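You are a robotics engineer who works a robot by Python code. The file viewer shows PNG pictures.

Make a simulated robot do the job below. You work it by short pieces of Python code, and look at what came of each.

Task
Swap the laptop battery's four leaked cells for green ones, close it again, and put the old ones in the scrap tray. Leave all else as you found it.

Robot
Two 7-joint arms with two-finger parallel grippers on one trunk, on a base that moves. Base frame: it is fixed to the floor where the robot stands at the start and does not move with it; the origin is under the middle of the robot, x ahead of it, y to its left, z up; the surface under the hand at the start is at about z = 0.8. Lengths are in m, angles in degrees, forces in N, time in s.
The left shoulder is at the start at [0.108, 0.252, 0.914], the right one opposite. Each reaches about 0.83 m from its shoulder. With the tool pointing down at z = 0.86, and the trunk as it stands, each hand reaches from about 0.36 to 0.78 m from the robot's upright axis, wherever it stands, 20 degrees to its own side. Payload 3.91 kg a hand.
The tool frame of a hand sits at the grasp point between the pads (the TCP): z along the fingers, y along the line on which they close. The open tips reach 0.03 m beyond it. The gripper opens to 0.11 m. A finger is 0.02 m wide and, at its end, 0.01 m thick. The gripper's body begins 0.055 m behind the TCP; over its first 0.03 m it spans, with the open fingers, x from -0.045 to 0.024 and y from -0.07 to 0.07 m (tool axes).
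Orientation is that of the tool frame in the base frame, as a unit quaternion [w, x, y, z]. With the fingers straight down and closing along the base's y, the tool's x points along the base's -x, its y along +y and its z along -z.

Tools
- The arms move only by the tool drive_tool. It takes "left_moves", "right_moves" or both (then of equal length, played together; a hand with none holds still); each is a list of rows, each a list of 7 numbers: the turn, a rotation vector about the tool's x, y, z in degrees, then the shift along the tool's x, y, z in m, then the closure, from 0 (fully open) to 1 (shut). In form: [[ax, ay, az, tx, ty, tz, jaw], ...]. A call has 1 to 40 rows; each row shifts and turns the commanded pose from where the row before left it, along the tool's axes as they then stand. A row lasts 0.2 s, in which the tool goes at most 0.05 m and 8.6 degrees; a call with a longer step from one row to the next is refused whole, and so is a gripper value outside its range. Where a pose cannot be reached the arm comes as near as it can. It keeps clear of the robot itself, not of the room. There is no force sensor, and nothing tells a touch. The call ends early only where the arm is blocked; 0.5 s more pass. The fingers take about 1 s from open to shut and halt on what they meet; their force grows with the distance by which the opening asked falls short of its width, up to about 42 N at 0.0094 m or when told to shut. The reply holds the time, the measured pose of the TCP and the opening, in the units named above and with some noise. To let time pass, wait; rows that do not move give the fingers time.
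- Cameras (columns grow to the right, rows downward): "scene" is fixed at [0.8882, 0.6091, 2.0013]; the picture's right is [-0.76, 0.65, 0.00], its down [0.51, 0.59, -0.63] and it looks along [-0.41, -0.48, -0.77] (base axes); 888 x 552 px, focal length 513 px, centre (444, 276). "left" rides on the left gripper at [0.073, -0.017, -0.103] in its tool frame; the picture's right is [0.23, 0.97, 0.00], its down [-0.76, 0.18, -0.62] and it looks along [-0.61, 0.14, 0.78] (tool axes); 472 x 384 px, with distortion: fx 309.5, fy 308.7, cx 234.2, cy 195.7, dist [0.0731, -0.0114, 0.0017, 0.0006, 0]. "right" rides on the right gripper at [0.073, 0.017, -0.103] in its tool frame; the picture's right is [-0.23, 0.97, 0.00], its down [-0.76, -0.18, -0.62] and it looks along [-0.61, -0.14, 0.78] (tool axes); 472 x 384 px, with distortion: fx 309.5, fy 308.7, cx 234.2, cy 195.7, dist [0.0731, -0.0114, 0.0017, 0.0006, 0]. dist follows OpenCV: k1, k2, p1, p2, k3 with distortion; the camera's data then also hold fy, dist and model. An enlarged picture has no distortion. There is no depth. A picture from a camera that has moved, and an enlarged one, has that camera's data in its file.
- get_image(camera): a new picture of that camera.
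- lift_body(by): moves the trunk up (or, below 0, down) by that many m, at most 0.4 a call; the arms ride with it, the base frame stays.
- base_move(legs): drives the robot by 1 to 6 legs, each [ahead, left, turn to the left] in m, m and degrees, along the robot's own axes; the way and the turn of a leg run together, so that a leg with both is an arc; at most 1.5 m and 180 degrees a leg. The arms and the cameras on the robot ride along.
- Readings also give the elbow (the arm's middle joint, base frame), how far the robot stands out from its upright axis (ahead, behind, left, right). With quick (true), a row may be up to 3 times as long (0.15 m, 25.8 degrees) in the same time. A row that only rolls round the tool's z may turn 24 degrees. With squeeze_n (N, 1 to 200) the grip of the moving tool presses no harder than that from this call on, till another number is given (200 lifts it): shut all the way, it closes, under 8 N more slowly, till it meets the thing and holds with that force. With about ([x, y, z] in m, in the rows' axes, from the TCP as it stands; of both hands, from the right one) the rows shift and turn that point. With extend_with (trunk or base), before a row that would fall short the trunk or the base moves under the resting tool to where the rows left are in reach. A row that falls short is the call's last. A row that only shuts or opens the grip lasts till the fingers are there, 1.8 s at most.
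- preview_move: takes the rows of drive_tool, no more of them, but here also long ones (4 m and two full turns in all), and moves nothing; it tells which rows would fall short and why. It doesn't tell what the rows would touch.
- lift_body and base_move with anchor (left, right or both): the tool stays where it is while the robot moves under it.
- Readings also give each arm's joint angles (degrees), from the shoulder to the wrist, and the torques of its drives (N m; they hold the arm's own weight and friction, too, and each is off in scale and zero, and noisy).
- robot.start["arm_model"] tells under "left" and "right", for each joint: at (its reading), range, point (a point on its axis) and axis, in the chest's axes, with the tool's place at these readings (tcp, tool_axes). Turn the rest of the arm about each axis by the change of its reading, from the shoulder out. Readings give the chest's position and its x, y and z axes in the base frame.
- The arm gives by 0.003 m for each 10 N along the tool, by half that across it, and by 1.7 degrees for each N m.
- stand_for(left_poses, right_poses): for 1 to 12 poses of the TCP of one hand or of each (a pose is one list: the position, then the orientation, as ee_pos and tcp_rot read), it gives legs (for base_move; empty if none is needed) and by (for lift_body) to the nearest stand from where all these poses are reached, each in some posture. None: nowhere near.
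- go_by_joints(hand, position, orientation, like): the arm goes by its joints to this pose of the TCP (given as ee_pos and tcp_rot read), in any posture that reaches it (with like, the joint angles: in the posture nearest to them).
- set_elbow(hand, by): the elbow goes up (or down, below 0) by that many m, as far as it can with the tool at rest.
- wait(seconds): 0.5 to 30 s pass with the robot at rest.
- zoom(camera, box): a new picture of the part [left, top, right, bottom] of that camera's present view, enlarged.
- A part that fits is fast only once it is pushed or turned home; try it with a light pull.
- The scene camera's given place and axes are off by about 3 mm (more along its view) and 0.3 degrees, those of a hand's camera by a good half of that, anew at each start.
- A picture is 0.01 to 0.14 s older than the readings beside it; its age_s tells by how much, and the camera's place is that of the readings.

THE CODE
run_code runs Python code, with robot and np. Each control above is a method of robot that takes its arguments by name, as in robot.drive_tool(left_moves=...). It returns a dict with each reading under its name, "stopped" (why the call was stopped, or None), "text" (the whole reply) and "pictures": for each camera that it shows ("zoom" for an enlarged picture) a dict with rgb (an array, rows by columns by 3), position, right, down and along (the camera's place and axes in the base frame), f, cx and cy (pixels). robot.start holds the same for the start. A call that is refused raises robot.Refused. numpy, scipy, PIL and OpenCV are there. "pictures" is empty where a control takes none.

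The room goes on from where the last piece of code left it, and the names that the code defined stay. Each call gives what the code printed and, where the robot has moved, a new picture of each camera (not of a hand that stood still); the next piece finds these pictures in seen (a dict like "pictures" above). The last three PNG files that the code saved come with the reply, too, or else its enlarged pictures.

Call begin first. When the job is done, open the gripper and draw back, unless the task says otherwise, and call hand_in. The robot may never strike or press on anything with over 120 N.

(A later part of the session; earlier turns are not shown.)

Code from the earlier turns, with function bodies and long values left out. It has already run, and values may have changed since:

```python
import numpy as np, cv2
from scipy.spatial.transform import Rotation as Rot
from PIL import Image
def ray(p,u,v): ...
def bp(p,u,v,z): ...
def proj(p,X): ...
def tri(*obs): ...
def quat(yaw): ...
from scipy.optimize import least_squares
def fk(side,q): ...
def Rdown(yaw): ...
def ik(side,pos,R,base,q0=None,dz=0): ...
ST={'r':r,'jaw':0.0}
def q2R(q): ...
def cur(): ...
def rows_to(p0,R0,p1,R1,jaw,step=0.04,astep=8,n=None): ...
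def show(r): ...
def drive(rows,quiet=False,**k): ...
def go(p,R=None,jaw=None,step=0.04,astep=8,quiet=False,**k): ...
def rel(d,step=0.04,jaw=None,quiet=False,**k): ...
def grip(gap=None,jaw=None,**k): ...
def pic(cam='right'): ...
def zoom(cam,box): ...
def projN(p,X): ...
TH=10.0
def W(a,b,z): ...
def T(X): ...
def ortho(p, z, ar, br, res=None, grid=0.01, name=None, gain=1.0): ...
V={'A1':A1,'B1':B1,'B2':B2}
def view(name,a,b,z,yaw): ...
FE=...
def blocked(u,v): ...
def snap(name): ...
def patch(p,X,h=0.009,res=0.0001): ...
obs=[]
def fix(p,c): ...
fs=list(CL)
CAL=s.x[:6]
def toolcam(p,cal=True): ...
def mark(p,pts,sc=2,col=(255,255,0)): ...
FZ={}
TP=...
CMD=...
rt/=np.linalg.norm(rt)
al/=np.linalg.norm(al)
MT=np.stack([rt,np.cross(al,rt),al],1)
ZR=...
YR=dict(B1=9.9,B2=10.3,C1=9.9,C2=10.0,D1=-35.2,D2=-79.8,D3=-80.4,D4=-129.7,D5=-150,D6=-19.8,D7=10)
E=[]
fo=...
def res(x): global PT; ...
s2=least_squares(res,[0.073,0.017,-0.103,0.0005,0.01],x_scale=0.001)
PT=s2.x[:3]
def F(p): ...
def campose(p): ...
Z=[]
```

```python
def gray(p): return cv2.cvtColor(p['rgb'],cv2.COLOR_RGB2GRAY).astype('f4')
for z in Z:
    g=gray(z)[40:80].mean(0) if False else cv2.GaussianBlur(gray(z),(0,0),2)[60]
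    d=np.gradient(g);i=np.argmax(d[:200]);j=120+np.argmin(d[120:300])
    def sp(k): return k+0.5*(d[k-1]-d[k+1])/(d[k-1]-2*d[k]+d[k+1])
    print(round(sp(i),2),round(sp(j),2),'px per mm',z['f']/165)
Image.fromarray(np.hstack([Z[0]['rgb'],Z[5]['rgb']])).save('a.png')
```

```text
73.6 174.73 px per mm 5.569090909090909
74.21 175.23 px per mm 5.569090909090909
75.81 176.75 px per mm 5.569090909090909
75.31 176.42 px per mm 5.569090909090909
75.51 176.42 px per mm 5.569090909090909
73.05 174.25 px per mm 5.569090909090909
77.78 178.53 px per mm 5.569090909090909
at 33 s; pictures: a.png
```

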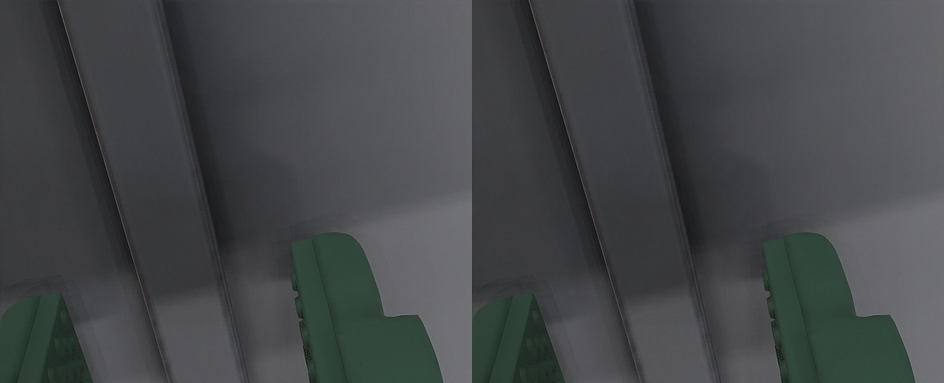

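```python
def Rfrom(zxy,yaw):
    z=np.r_[zxy,-1.0];z/=np.linalg.norm(z);y=np.array([-np.sin(np.radians(yaw)),np.cos(np.radians(yaw)),0]);y-=z*(y@z);y/=np.linalg.norm(y)
    return np.stack([np.cross(y,z),y,z],1)
def camfrom(p,pos,R,c):
    q=dict(p);q['position']=np.array(pos)+R@c[:3];M=R@MT@Rot.from_rotvec(c[3:6]).as_matrix();q['right'],q['down'],q['along']=M.T;q['fixed']=True;return q
def Rmix(R,p,w):
    Rc=np.stack([p['right'],p['down'],p['along']],1)@MT.T
    return R@Rot.from_rotvec(w*Rot.from_matrix(R.T@Rc).as_rotvec()).as_matrix()
for w in (0,0.5,1):
    def res(x):
        c=x[:6];out=[]
        for f,n,p,uv in obs:
            X=x[8+3*fs.index(f):11+3*fs.index(f)];q=camfrom(p,TP[n],Rmix(Rfrom(ZR[n],YR[n]),p,w),c);o,d=ray(q,*uv);e=(X-o)-d*((X-o)@d);out+=list(e/0.0004)
        for k,sx,sy,uv in fo:
            p,g=FZ[k];out+=list((proj(camfrom(p,np.zeros(3),np.eye(3),c),[sx*x[7],sy*(g/2+x[6]),0.03])-np.array(uv))/3)
        return np.r_[out,(c[:3]-[0.073,0.017,-0.103])/0.002,c[3:]/np.radians(0.2)]
    x0=np.r_[0.073,0.017,-0.103,0,0,0,0.0008,0.0097,np.concatenate([W(*FE[f]) for f in fs])]
    s=least_squares(res,x0,x_scale=0.001);e=s.fun[:3*len(obs)].reshape(-1,3)*0.4
    print(w,s.x[:3]*1000,np.degrees(s.x[3:6]),s.x[6:8]*1000,'rms',np.sqrt((e**2).sum(1).mean()))
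    for i,f in enumerate(fs): print('  ',f,T(s.x[8+3*i:11+3*i]))
    if w==0.5: CT=s.x[:6].copy()
```

```text
0 [  70.1295   16.3024 -103.2485] [0.0155 0.0844 0.0877] [1.0518 9.7542] rms 0.6331569047533046
   s1 [-0.1479 -0.2014  0.8033]
   s2 [-0.0485 -0.2015  0.8031]
   s3 [-0.1482 -0.2716  0.8022]
   s4 [-0.0486 -0.2709  0.8032]
   m1 [-0.1576 -0.2675  0.8032]
   scr [-0.1337 -0.0032  0.8065]
   l1 [-0.1168 -0.0636  0.8352]
0.5 [  69.9707   16.3147 -103.2914] [0.0741 0.0679 0.0731] [1.0424 9.7478] rms 0.5495321512487423
   s1 [-0.1479 -0.2016  0.8028]
   s2 [-0.0484 -0.2017  0.8027]
   s3 [-0.1481 -0.2719  0.8018]
   s4 [-0.0484 -0.2713  0.8027]
   m1 [-0.1578 -0.2679  0.8026]
   scr [-0.1337 -0.003   0.8061]
   l1 [-0.1167 -0.0636  0.8348]
1 [  69.818    16.3288 -103.3338] [0.1303 0.0513 0.0587] [1.0337 9.7417] rms 0.5083868479155472
   s1 [-0.1479 -0.2018  0.8024]
   s2 [-0.0483 -0.2019  0.8023]
   s3 [-0.1481 -0.2722  0.8015]
   s4 [-0.0483 -0.2717  0.8021]
   m1 [-0.1579 -0.2684  0.802 ]
   scr [-0.1337 -0.0029  0.8056]
   l1 [-0.1167 -0.0636  0.8345]
at 33 s; pictures: none, as the robot has not moved
```

```python
def F(p):
    if p.get('fixed'): return p
    pos,R=cur();return camfrom(p,pos,Rmix(R,p,0.5),CT)
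def TC(p): return camfrom(p,np.zeros(3),np.eye(3),CT)
def P(): return F(pic())
def ZM(box): return F(zoom('right',box))
def show(r):
    R=q2R(r['right_tcp_rot']); yaw=np.degrees(np.arctan2(-R[0,1],R[1,1]))
    print('t',r['time'],'ab',np.round(T(np.array(r['right_ee_pos']))*1000,1),'yaw %.1f'%yaw,'z',np.round(R[:2,2],3),'gap',r['right_finger_gap'],'tq',r['right_joint torques'],r['stopped'] or '')
def gt(a,b,z,yaw=None,**k): return go(W(a,b,z),yaw,**k)
gt(-0.001,-0.003,0.875,10)
gt(-0.001,-0.003,0.8665,10,step=0.004)
p=P();ortho(p,0.8423,(-0.06,0.08),(-0.07,0.07),name='a.png');
LID0=ZM([120,20,400,248])
```

```text
t 33.7 ab [ -2.   -1.6 873. ] yaw 9.8 z [ 0.    -0.002] gap 0.0347 tq [12.65, 10.06, 6.61, -3.9, -0.08, -0.04, 0.01] 
t 34.4 ab [ -1.1  -4.6 866.4] yaw 10.3 z [0.002 0.   ] gap 0.0347 tq [12.92, 10.11, 6.53, -3.01, -0.11, -0.05, 0.07]
at 34 s; pictures: scene, right, a.png
```

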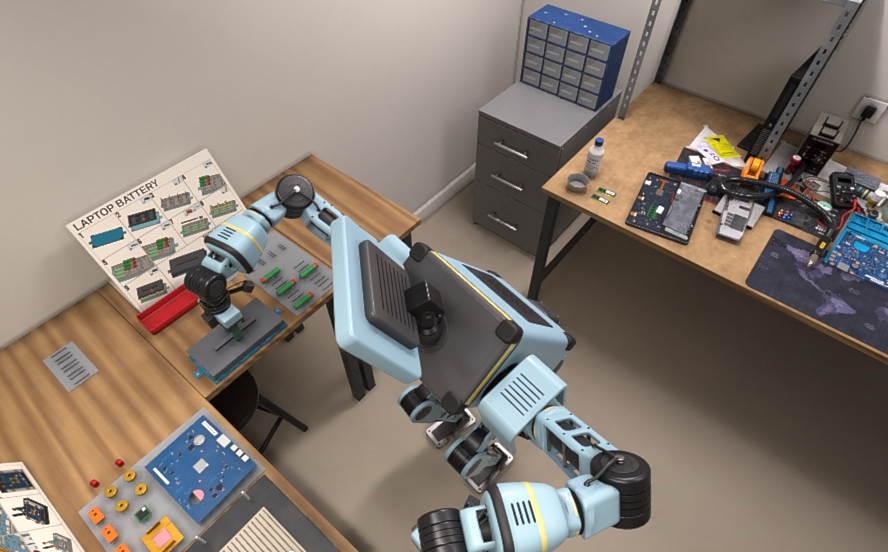

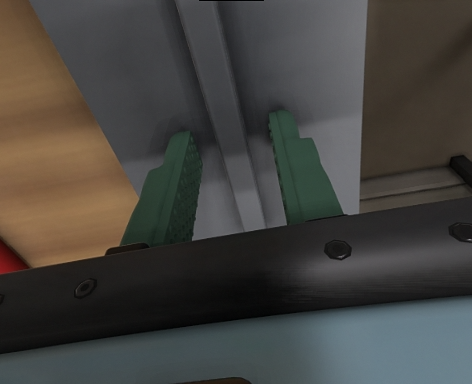

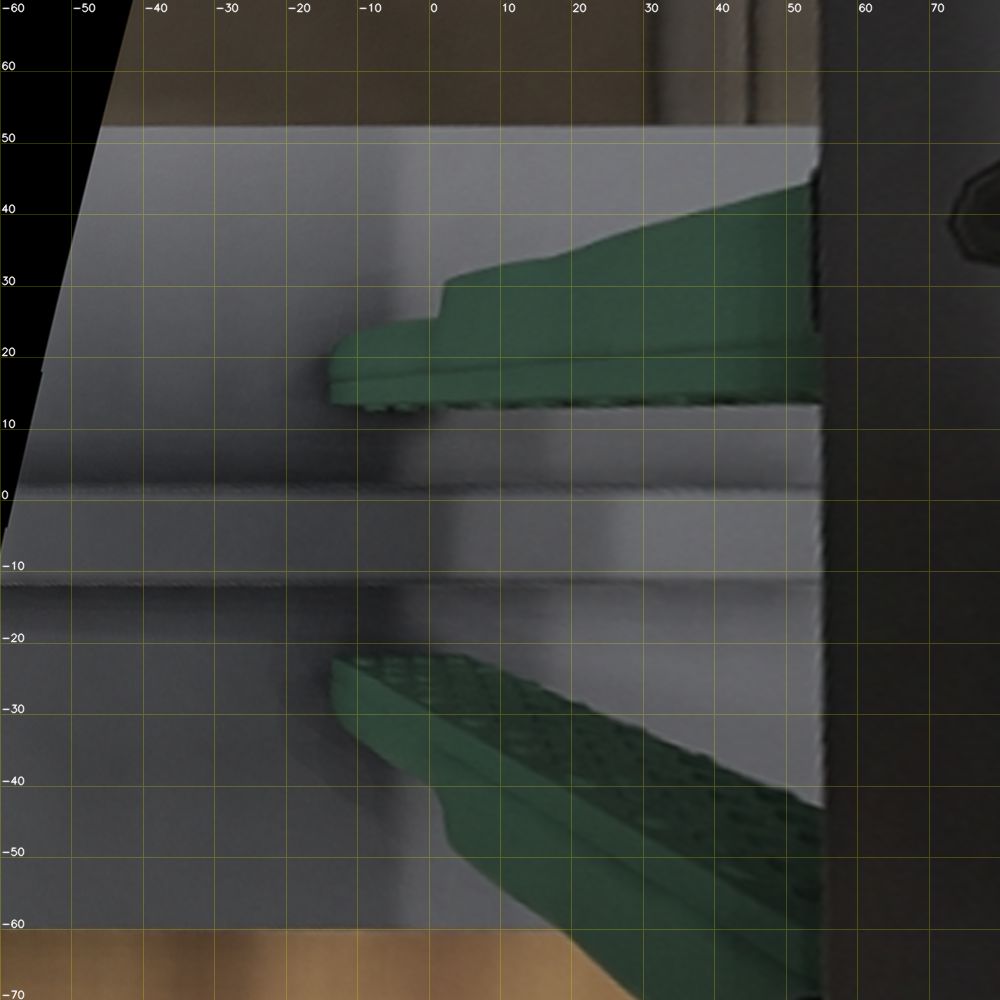

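```python
ST['cp'],_=cur();ST['cR']=Rdown(10.2)
_,ST['cR']=cur()
def drive(rows,quiet=False,**k):
    r=robot.drive_tool(right_moves=rows,**k); ST['r']=r; ST['jaw']=rows[-1][6]
    for w in rows:
        ST['cp']=ST['cp']+ST['cR']@np.array(w[3:6]);ST['cR']=ST['cR']@Rot.from_rotvec(w[:3],degrees=True).as_matrix()
    if not quiet or r['stopped']:
        show(r);print('     meas-cmd',np.round((T(cur()[0])-T(ST['cp']))*1000,1))
    if r['stopped']:
        print(r['text'][:700]);ST['cp'],ST['cR']=cur();raise RuntimeError('stopped')
    return r
def go(p,R=None,jaw=None,step=0.04,astep=8,quiet=False,**k):
    p0,R0=ST['cp'],ST['cR']
    if R is None: R=R0
    elif np.isscalar(R): R=Rdown(R)
    return drive(rows_to(p0,R0,np.array(p),R,ST['jaw'] if jaw is None else jaw,step,astep),quiet=quiet,**k)
def rl(da=0,db=0,dz=0,dyaw=0,**k):
    return go(ST['cp']+W(da,db,dz)-W(0,0,0),Rot.from_euler('z',dyaw,degrees=True).as_matrix()@ST['cR'],**k)
rl(dz=-0.001)
grip(jaw=1.0,squeeze_n=40)
LIDG=(ST['cp'].copy(),ST['cR'].copy(),cur());LID1=ZM([120,20,400,248]);LID1f=P()
SC0=zoom('scene',[170,280,310,400])
for i in range(3): rl(dz=0.002)
z=zoom('scene',[170,280,310,400])
```

```text
t 34.8 ab [ -1.   -4.2 865.7] yaw 10.3 z [0.002 0.   ] gap 0.0347 tq [12.32, 10.2, 6.49, -3.03, -0.12, 0.0, 0.07] 
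     meas-cmd [0.1 0.4 0.3]
t 35.6 ab [ -1.1  -4.3 865.6] yaw 10.3 z [0.002 0.   ] gap 0.0131 tq [12.91, 10.41, 6.73, -3.36, -0.08, 0.0, 0.11] 
     meas-cmd [0.1 0.3 0.2]
t 36.0 ab [ -1.1  -4.3 865.6] yaw 10.2 z [0.002 0.   ] gap 0.0131 tq [15.11, 11.62, 8.38, -3.86, -0.05, 0.21, 0.15] 
     meas-cmd [ 0.1  0.3 -1.8]
t 36.4 ab [ -1.1  -4.3 865.6] yaw 10.2 z [0.002 0.   ] gap 0.0131 tq [16.07, 12.56, 9.73, -5.16, 0.09, 0.41, 0.07] 
     meas-cmd [ 0.1  0.3 -3.8]
t 37.1 ab [  0.7  -3.8 871.5] yaw 10.3 z [0.004 0.   ] gap 0.0131 tq [12.53, 10.71, 6.62, -3.26, -0.05, -0.06, 0.07] 
     meas-cmd [1.8 0.8 0.1]
at 37 s; pictures: scene, right, 132_zoom.png, 134_zoom.png, 138_zoom.png
```

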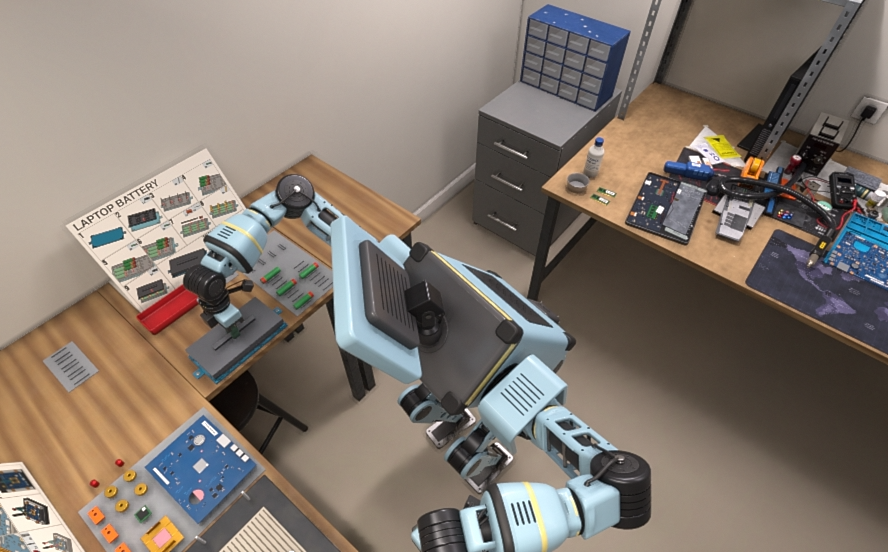

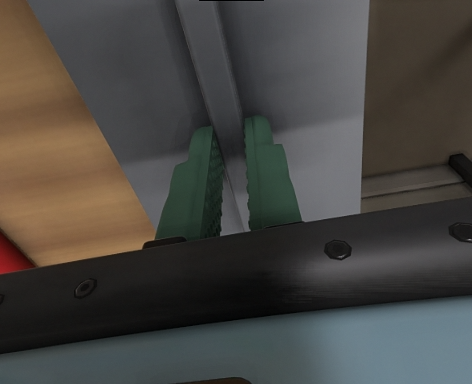

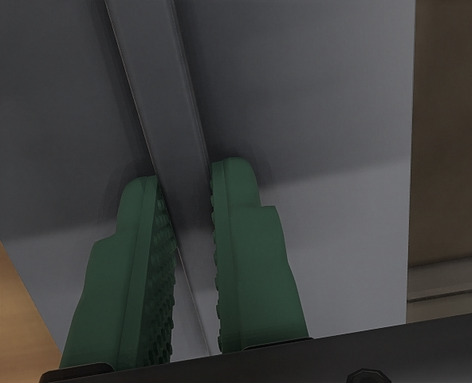

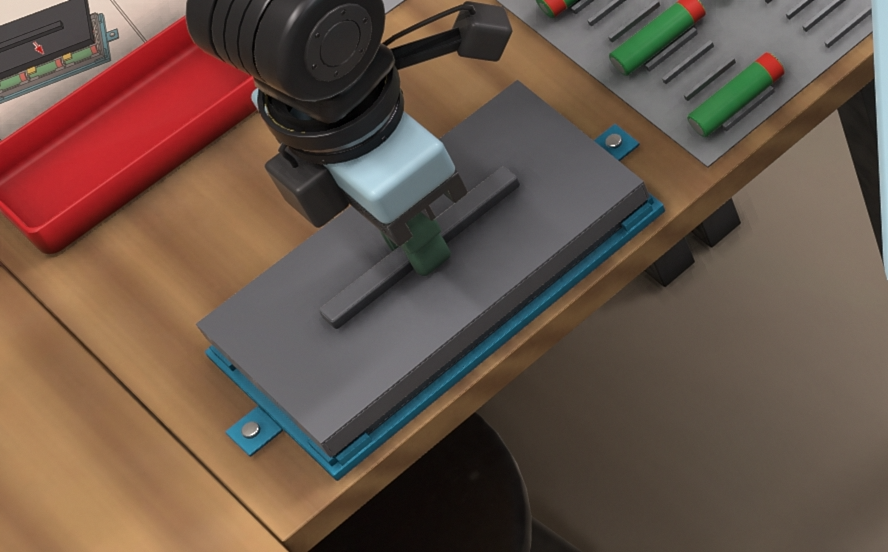

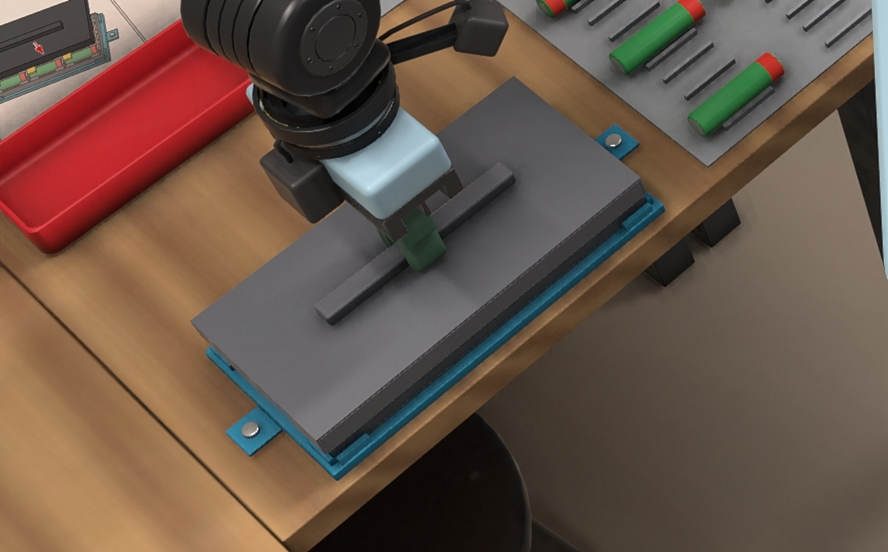

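```python
rl(dz=0.02,step=0.005)
rl(dz=0.025,step=0.015)
z=zoom('scene',[170,280,310,400])
rl(db=-0.131,step=0.02)
z=zoom('scene',[150,270,310,400])
```

```text
t 38.4 ab [ -1.   -4.1 893.2] yaw 10.2 z [0.002 0.   ] gap 0.0131 tq [13.43, 10.83, 6.7, -3.75, 0.01, -0.12, -0.02] 
     meas-cmd [0.1 0.5 1.8]
t 39.2 ab [  0.5  -4.5 917.1] yaw 10.2 z [0.002 0.   ] gap 0.0131 tq [12.95, 10.43, 6.42, -3.38, -0.08, -0.09, 0.12] 
     meas-cmd [1.6 0.1 0.7]
t 41.1 ab [   0.  -134.6  917.3] yaw 10.3 z [0.002 0.   ] gap 0.0131 tq [14.24, 13.41, 6.18, -3.14, -0.13, -0.04, 0.1] 
     meas-cmd [1.1 0.9 0.9]
at 41 s; pictures: scene, right, 142_zoom.png, 144_zoom.png
```

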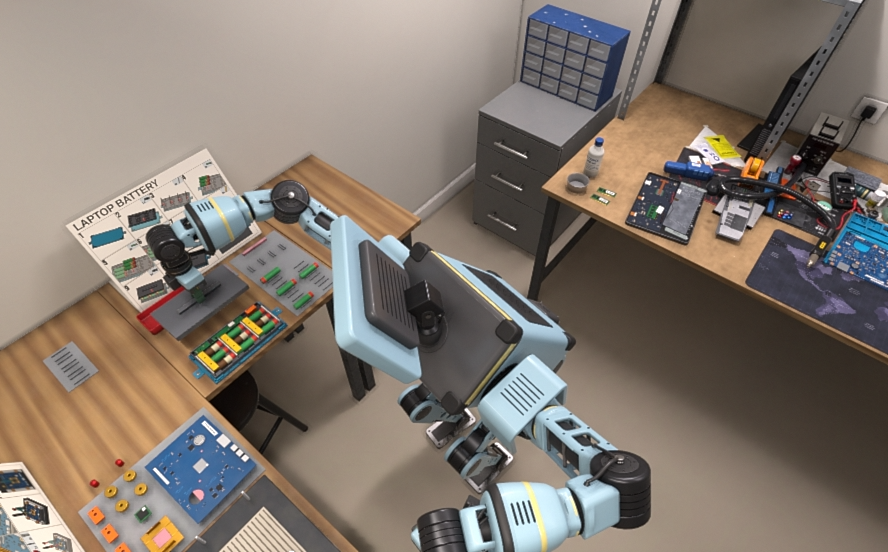

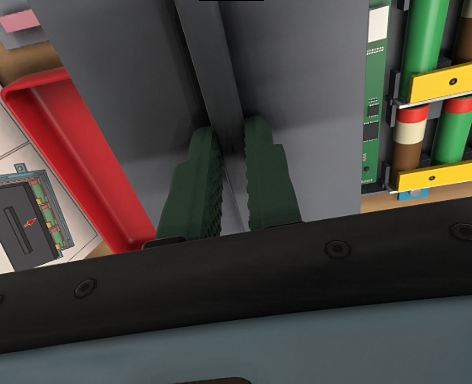

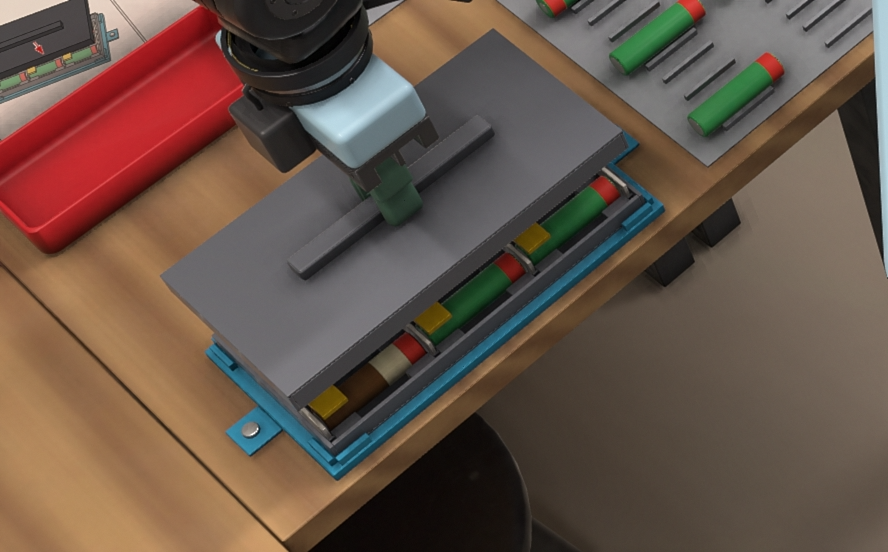

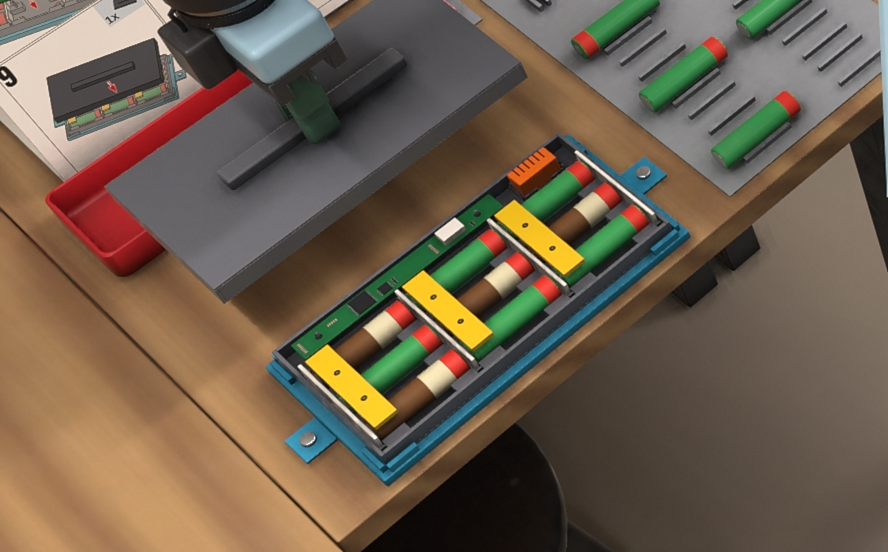

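```python
def FV(n):
    p=V[n]
    if n in ZR: return camfrom(p,TP[n],Rmix(Rfrom(ZR[n],YR[n]),p,0.5),CT)
    return fix(p,CAL)
for z,nm in ((0.825,'a.png'),):
    ims=[ortho(FV(n),z,(-0.07,0.07),(-0.29,-0.17),res=0.0003) for n in ('D1','D2','D4','D5','D6','D7')]
    Image.fromarray(np.vstack([np.hstack(ims[:3]),np.hstack(ims[3:])])).save(nm)
ims=[ortho(FV(n),0.804,(-0.14,-0.0),(-0.11,-0.03),res=0.0003) for n in ('D5','D6','C2')]
Image.fromarray(np.hstack(ims)).save('b.png')
```

```text
at 41 s; pictures: a.png, b.png
```

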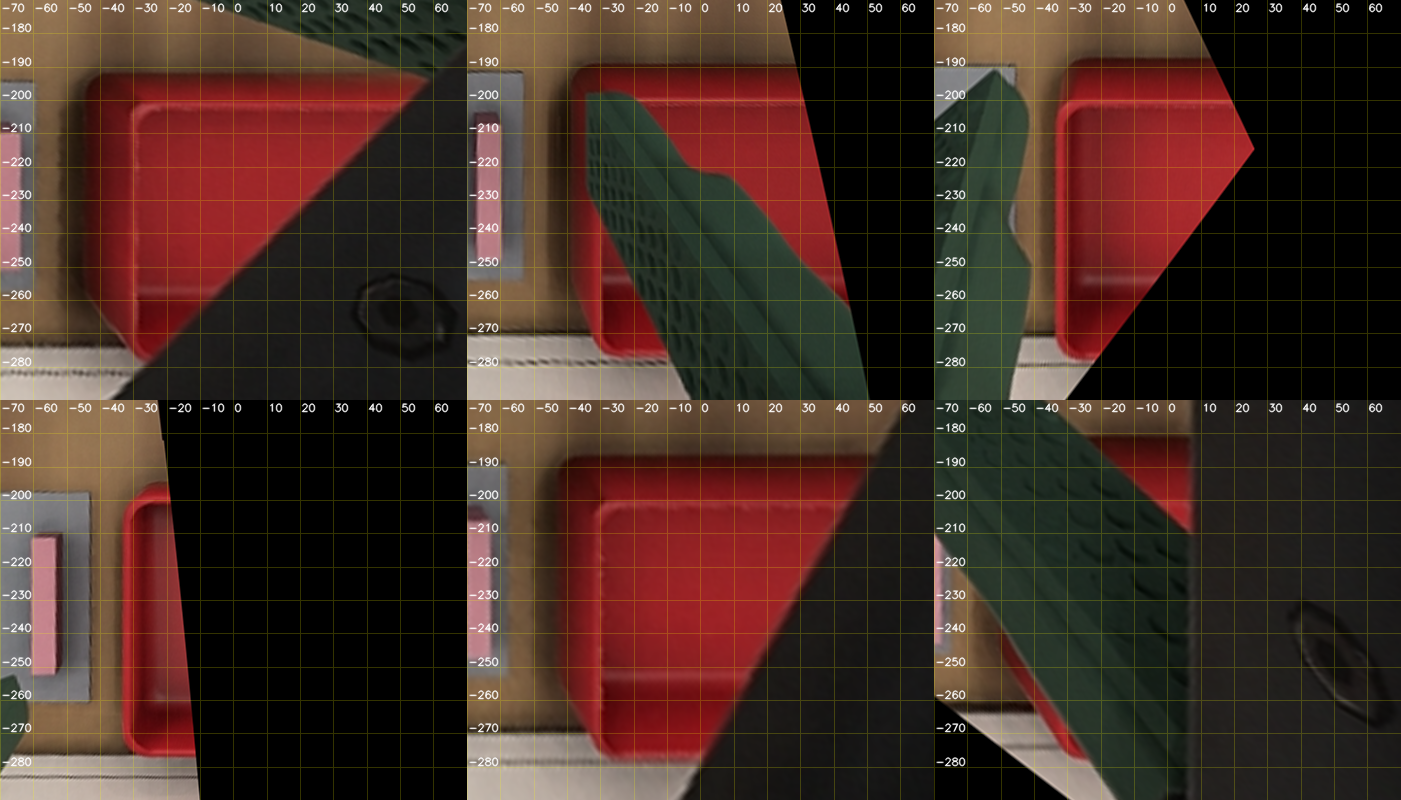

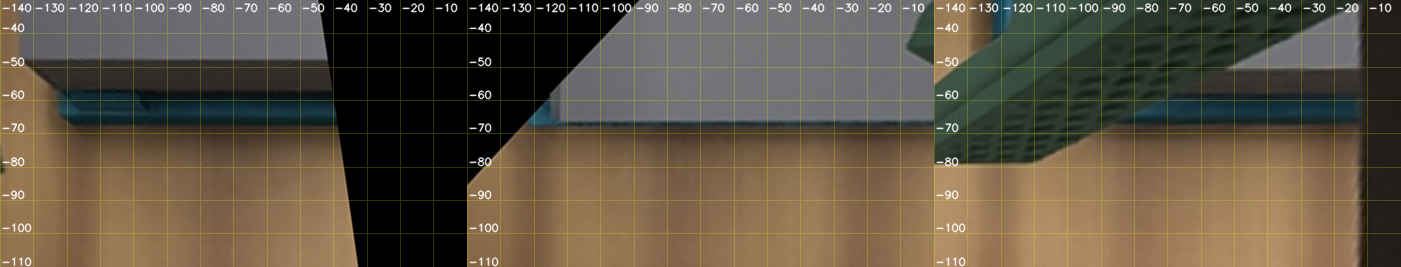

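```python
gt(-0.001,-0.1342,0.87,step=0.015)
z=zoom('scene',[150,270,310,400])
for zz in (0.862,0.857,0.854,0.852,0.850,0.848,0.846,0.844,0.842):
    r=gt(-0.001,-0.1342,zz,step=0.004)
    if cur()[0][2]-zz>0.0022: break
z=zoom('scene',[150,270,310,400])
```

```text
t 42.5 ab [  -0.1 -133.6  871. ] yaw 10.2 z [0.002 0.   ] gap 0.0131 tq [13.7, 13.2, 6.56, -2.94, -0.08, -0.04, 0.06] 
     meas-cmd [0.9 0.6 1. ]
t 43.3 ab [  -0.4 -133.4  863.6] yaw 10.3 z [0.002 0.   ] gap 0.0131 tq [13.83, 12.95, 6.67, -3.11, -0.09, 0.0, 0.08] 
     meas-cmd [0.6 0.8 1.6]
t 44.0 ab [  -0.6 -133.3  859.8] yaw 10.3 z [0.002 0.   ] gap 0.0131 tq [13.77, 12.68, 6.7, -2.77, -0.12, 0.0, 0.06] 
     meas-cmd [0.4 0.9 2.8]
at 44 s; pictures: scene, right, 147_zoom.png, 150_zoom.png
```

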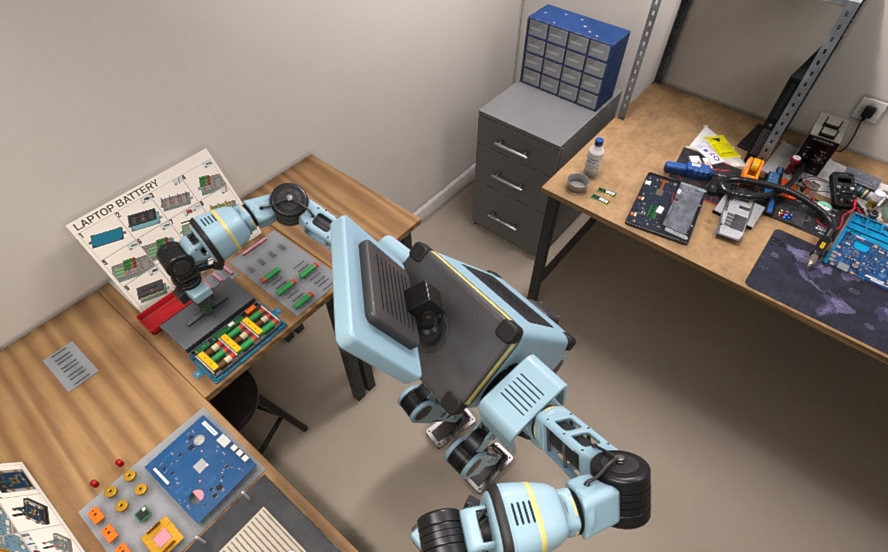

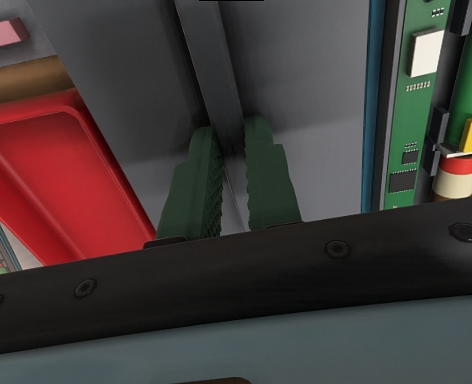

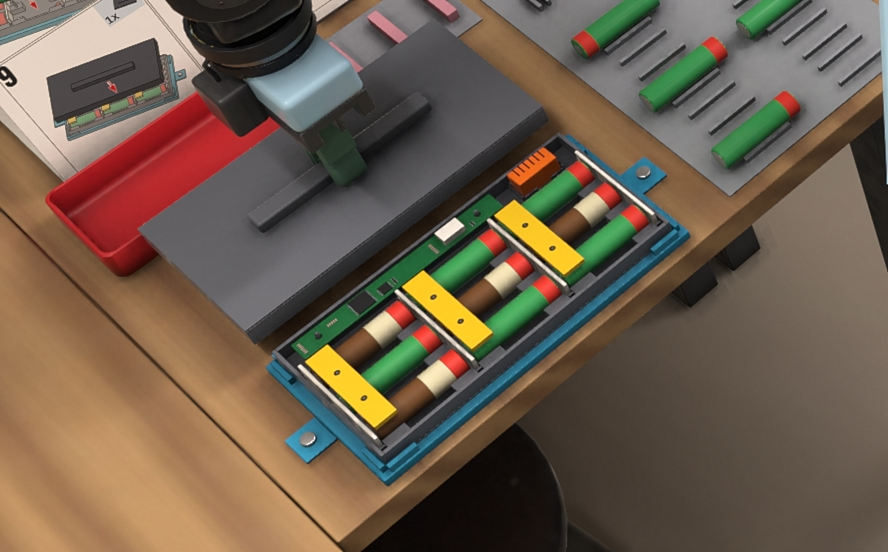

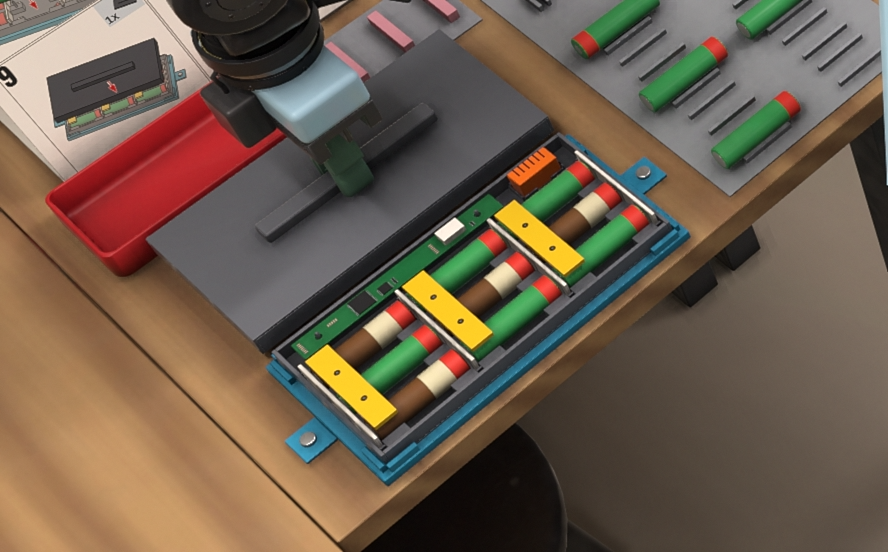

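```python
def Jac(r):
    q=np.array(r['right_joint angles'],float);A=np.array(r['chest axes']).T;p0,R0=fk('right',q);J=np.zeros((6,7))
    for i in range(7):
        q2=q.copy();q2[i]+=0.05;p1,R1=fk('right',q2)
        J[:3,i]=A@(p1-p0)/np.radians(0.05);J[3:,i]=A@Rot.from_matrix(R1@R0.T).as_rotvec()/np.radians(0.05)
    return J
SIG=np.array([0.3,0.3,0.2,0.25,0.04,0.04,0.04])
def force(r,t0):
    # force that the hand exerts, table axes
    J=Jac(r)[:3];d=np.array(r['right_joint torques'])-t0
    f=np.linalg.lstsq(J.T/SIG[:,None],d/SIG,rcond=None)[0];c,s=np.cos(np.radians(TH)),np.sin(np.radians(TH))
    return np.array([f[0]*c+f[1]*s,-f[0]*s+f[1]*c,f[2]])
def tq(n=3):
    t=[ST['r']['right_joint torques']]
    for i in range(n-1): t.append(drive([[0,0,0,0,0,0,ST['jaw']]],quiet=True)['right_joint torques'])
    return np.mean(t,0)
rr=dict(ST['r']);rr['right_joint angles']=[17.8,128.6,23.0,97.6,124.5,-81.4,10.4];rr['right_joint torques']=[16.07,12.56,9.73,-5.16,0.09,0.41,0.07]
print('test',force(rr,np.array([12.7,10.3,6.6,-3.3,-0.1,0,0.07])))
def press(dzs,fmax,t0=None):
    if t0 is None: t0=tq()
    for dz in dzs:
        r=rl(dz=dz,quiet=True,step=0.004);f=force(r,t0)
        print('cmd z %.1f'%(ST['cp'][2]*1000),'meas',np.round(T(cur()[0])*1000,1),'F',np.round(f,1),'gap',r['right_finger_gap'])
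        if abs(f[2])>fmax: break
    return t0
t0=press([-0.004,-0.002,-0.002,-0.002,-0.002,-0.002,-0.002,-0.002],3.0)
```

```text
test [1.9737 1.3595 9.1313]
cmd z 853.0 meas [   0.6 -133.2  853.2] F [ 0.2 -0.2 -0.8] gap 0.0131
cmd z 851.0 meas [   0.6 -134.3  851.9] F [ 0.3 -0.3 -0.7] gap 0.0131
cmd z 849.0 meas [  -0.8 -134.9  850.5] F [ 0.3 -0.2 -0.7] gap 0.0131
cmd z 847.0 meas [  -0.8 -134.2  849.3] F [-0.3  0.3 -0.7] gap 0.0131
cmd z 845.0 meas [  -0.8 -134.2  849.3] F [-0.1 -0.2 -4.8] gap 0.0131
at 48 s; pictures: scene, right
```

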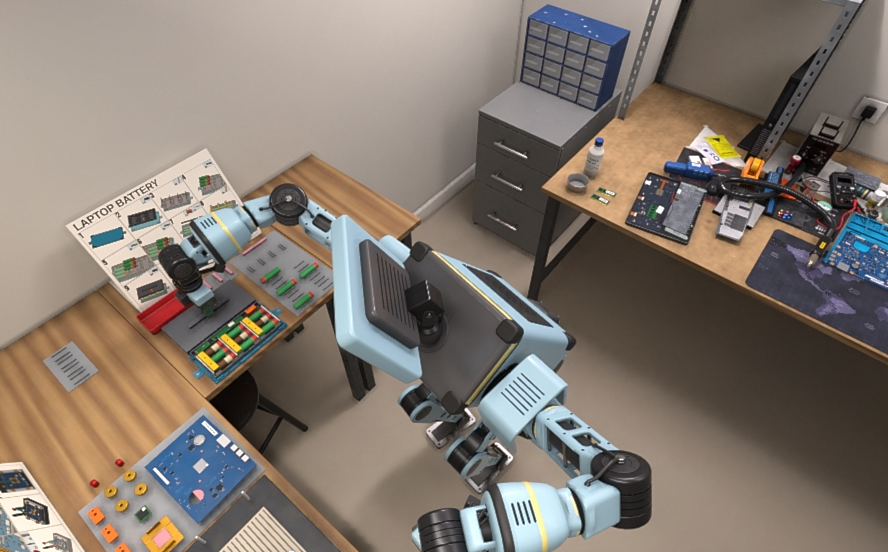

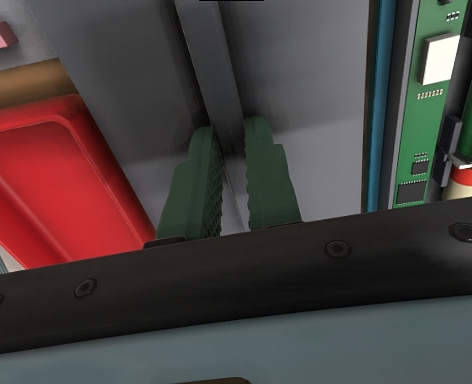

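```python
rl(dz=0.0015)
bias=W(0.0006,0.0005,0.0012)-W(0,0,0)
ST['cp']=ST['cp']+bias;LIDG=(LIDG[0]+bias,LIDG[1],LIDG[2])
LIDP=(ST['cp'].copy(),ST['cR'].copy(),cur());LID2=P()
grip(gap=0.035)
rl(dz=0.03,step=0.015)
gt(-0.07,-0.003,0.91,10,jaw=0.0)
K={}
K['a']=P();K['az']=ZM([110,0,380,220])
gt(0.03,-0.003,0.91,10)
K['b']=P();K['bz']=ZM([110,0,380,220])
ortho(K['a'],0.826,(-0.13,0.05),(-0.07,0.07),name='a.png');
ortho(K['b'],0.826,(-0.04,0.14),(-0.07,0.07),name='b.png');
```

```text
t 48.0 ab [  -0.8 -134.2  849.3] yaw 10.3 z [0.002 0.   ] gap 0.0131 tq [13.44, 11.59, 6.0, -2.41, -0.16, 0.0, 0.13] 
     meas-cmd [0.2 0.  2.8]
t 48.6 ab [  -1.3 -134.4  847.5] yaw 10.2 z [0.002 0.   ] gap 0.035 tq [14.02, 12.36, 6.53, -2.83, -0.05, -0.05, 0.09] 
     meas-cmd [-0.9 -0.7 -0.2]
t 49.8 ab [   0.1 -133.2  876.5] yaw 10.3 z [0.004 0.   ] gap 0.035 tq [13.16, 13.22, 6.24, -3.09, -0.09, -0.07, 0.1] 
     meas-cmd [ 0.5  0.5 -1.2]
t 51.0 ab [-70.   -2.5 909.6] yaw 9.9 z [ 0.    -0.002] gap 0.1096 tq [9.38, 12.94, 6.81, -3.11, 0.05, -0.11, 0.0] 
     meas-cmd [ 0.   0.5 -0.4]
t 52.0 ab [ 31.7  -3.9 909.7] yaw 9.9 z [-0.004  0.002] gap 0.1096 tq [14.27, 8.96, 5.98, -3.36, -0.17, -0.01, 0.06] 
     meas-cmd [ 1.7 -0.9 -0.3]
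at 52 s; pictures: scene, right, a.png, b.png
```

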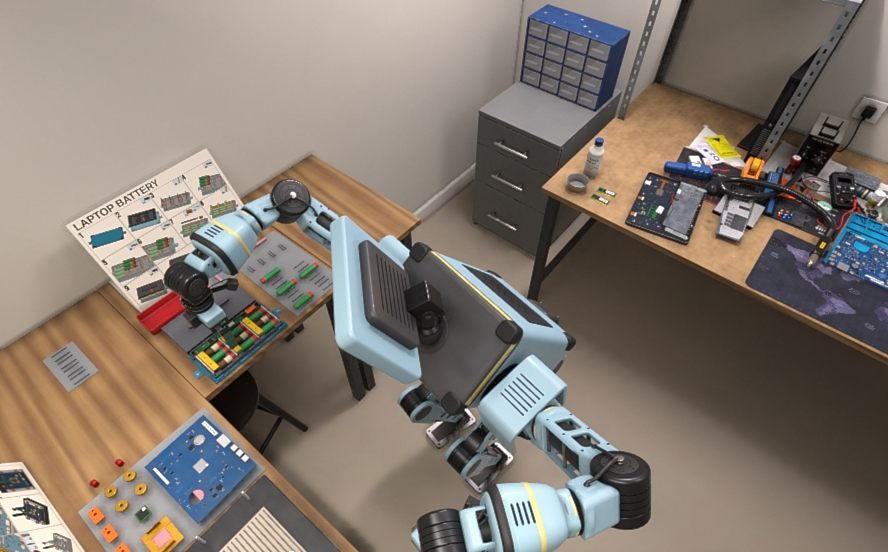

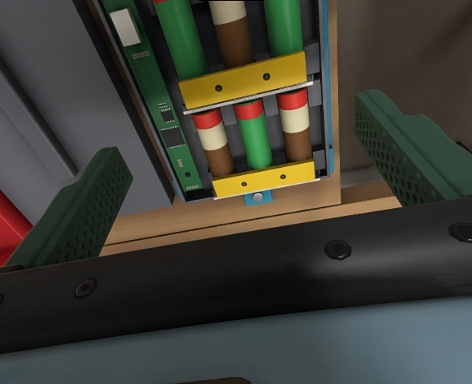

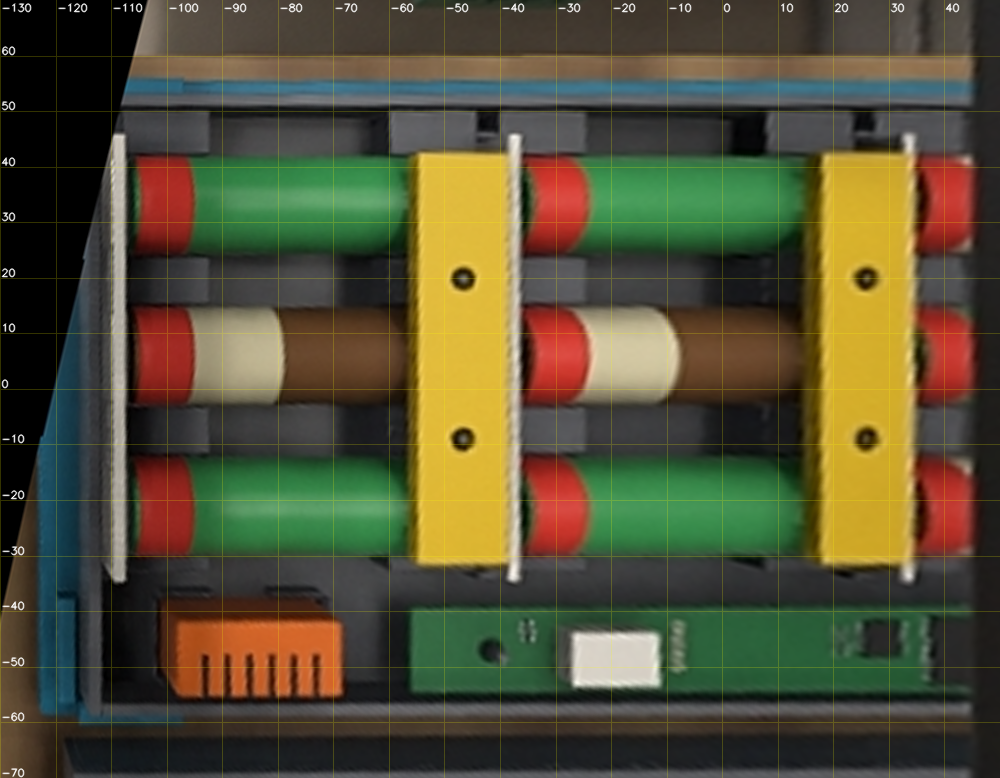

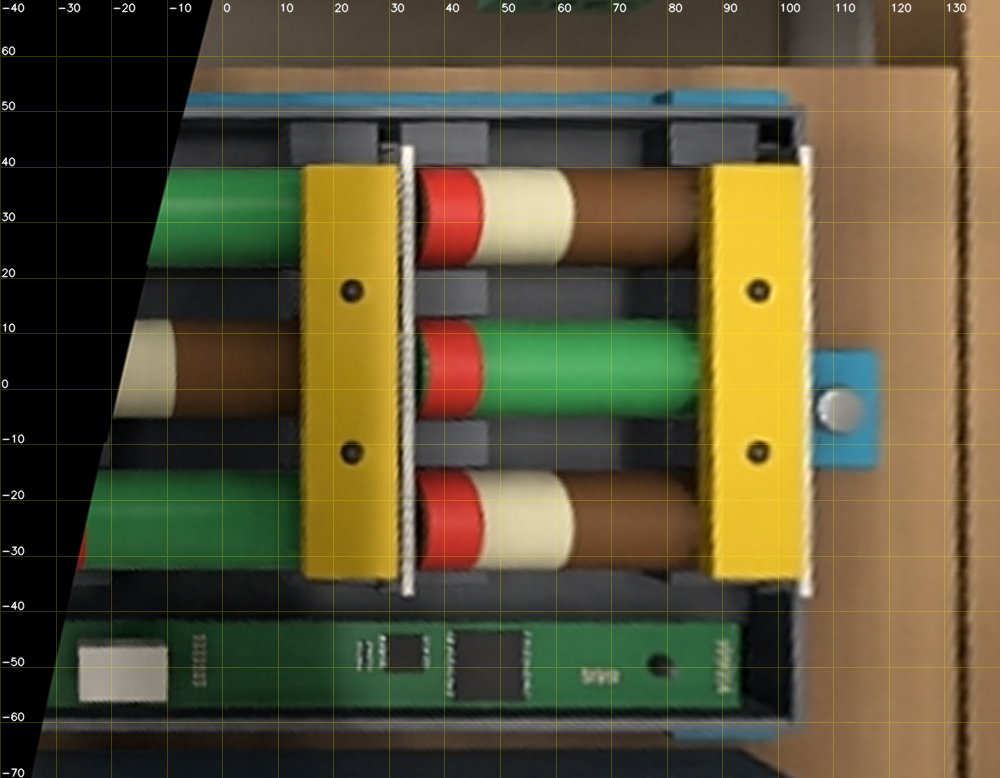

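```python
def ZP(X,half=45):
    p=P();u,v=proj(p,W(*X));l=int(np.clip(u-half,0,472-2*half));h=int(2*half*384/472);t=int(np.clip(v-h/2,0,384-h))
    return ZM([l,t,l+2*half,t+h])
K['b1']=ZP((0.023,0.02,0.827),45);K['b2']=ZP((0.096,0.004,0.827),60)
gt(0.03,-0.003,0.91,-80)
K['c']=P();K['c1']=ZP((0.023,0.03,0.827),45);K['c2']=ZP((0.023,-0.02,0.827),45)
gt(0.03,-0.003,0.89,-80)
Image.fromarray(np.vstack([np.hstack([K['b1']['rgb'][:380],K['b2']['rgb'][:380]]),np.hstack([K['c1']['rgb'][:380],K['c2']['rgb'][:380]])])).resize((1416,1140),Image.LANCZOS).save('a.png')
ortho(K['c'],0.826,(-0.06,0.12),(-0.07,0.07),name='b.png');
z=zoom('scene',[195,325,255,385])
```

```text
t 54.9 ab [ 31.2  -3.3 910.1] yaw -80.0 z [-0.002  0.001] gap 0.1096 tq [14.32, 9.35, 6.2, -3.89, -0.03, -0.04, 0.02] 
     meas-cmd [ 1.2 -0.3  0.1]
t 55.6 ab [ 30.1  -4.  888.2] yaw -80.2 z [-0.003  0.003] gap 0.1096 tq [14.51, 9.4, 6.35, -3.63, -0.02, -0.13, 0.03] 
     meas-cmd [ 0.1 -1.  -1.8]
at 56 s; pictures: scene, right, a.png, b.png
```

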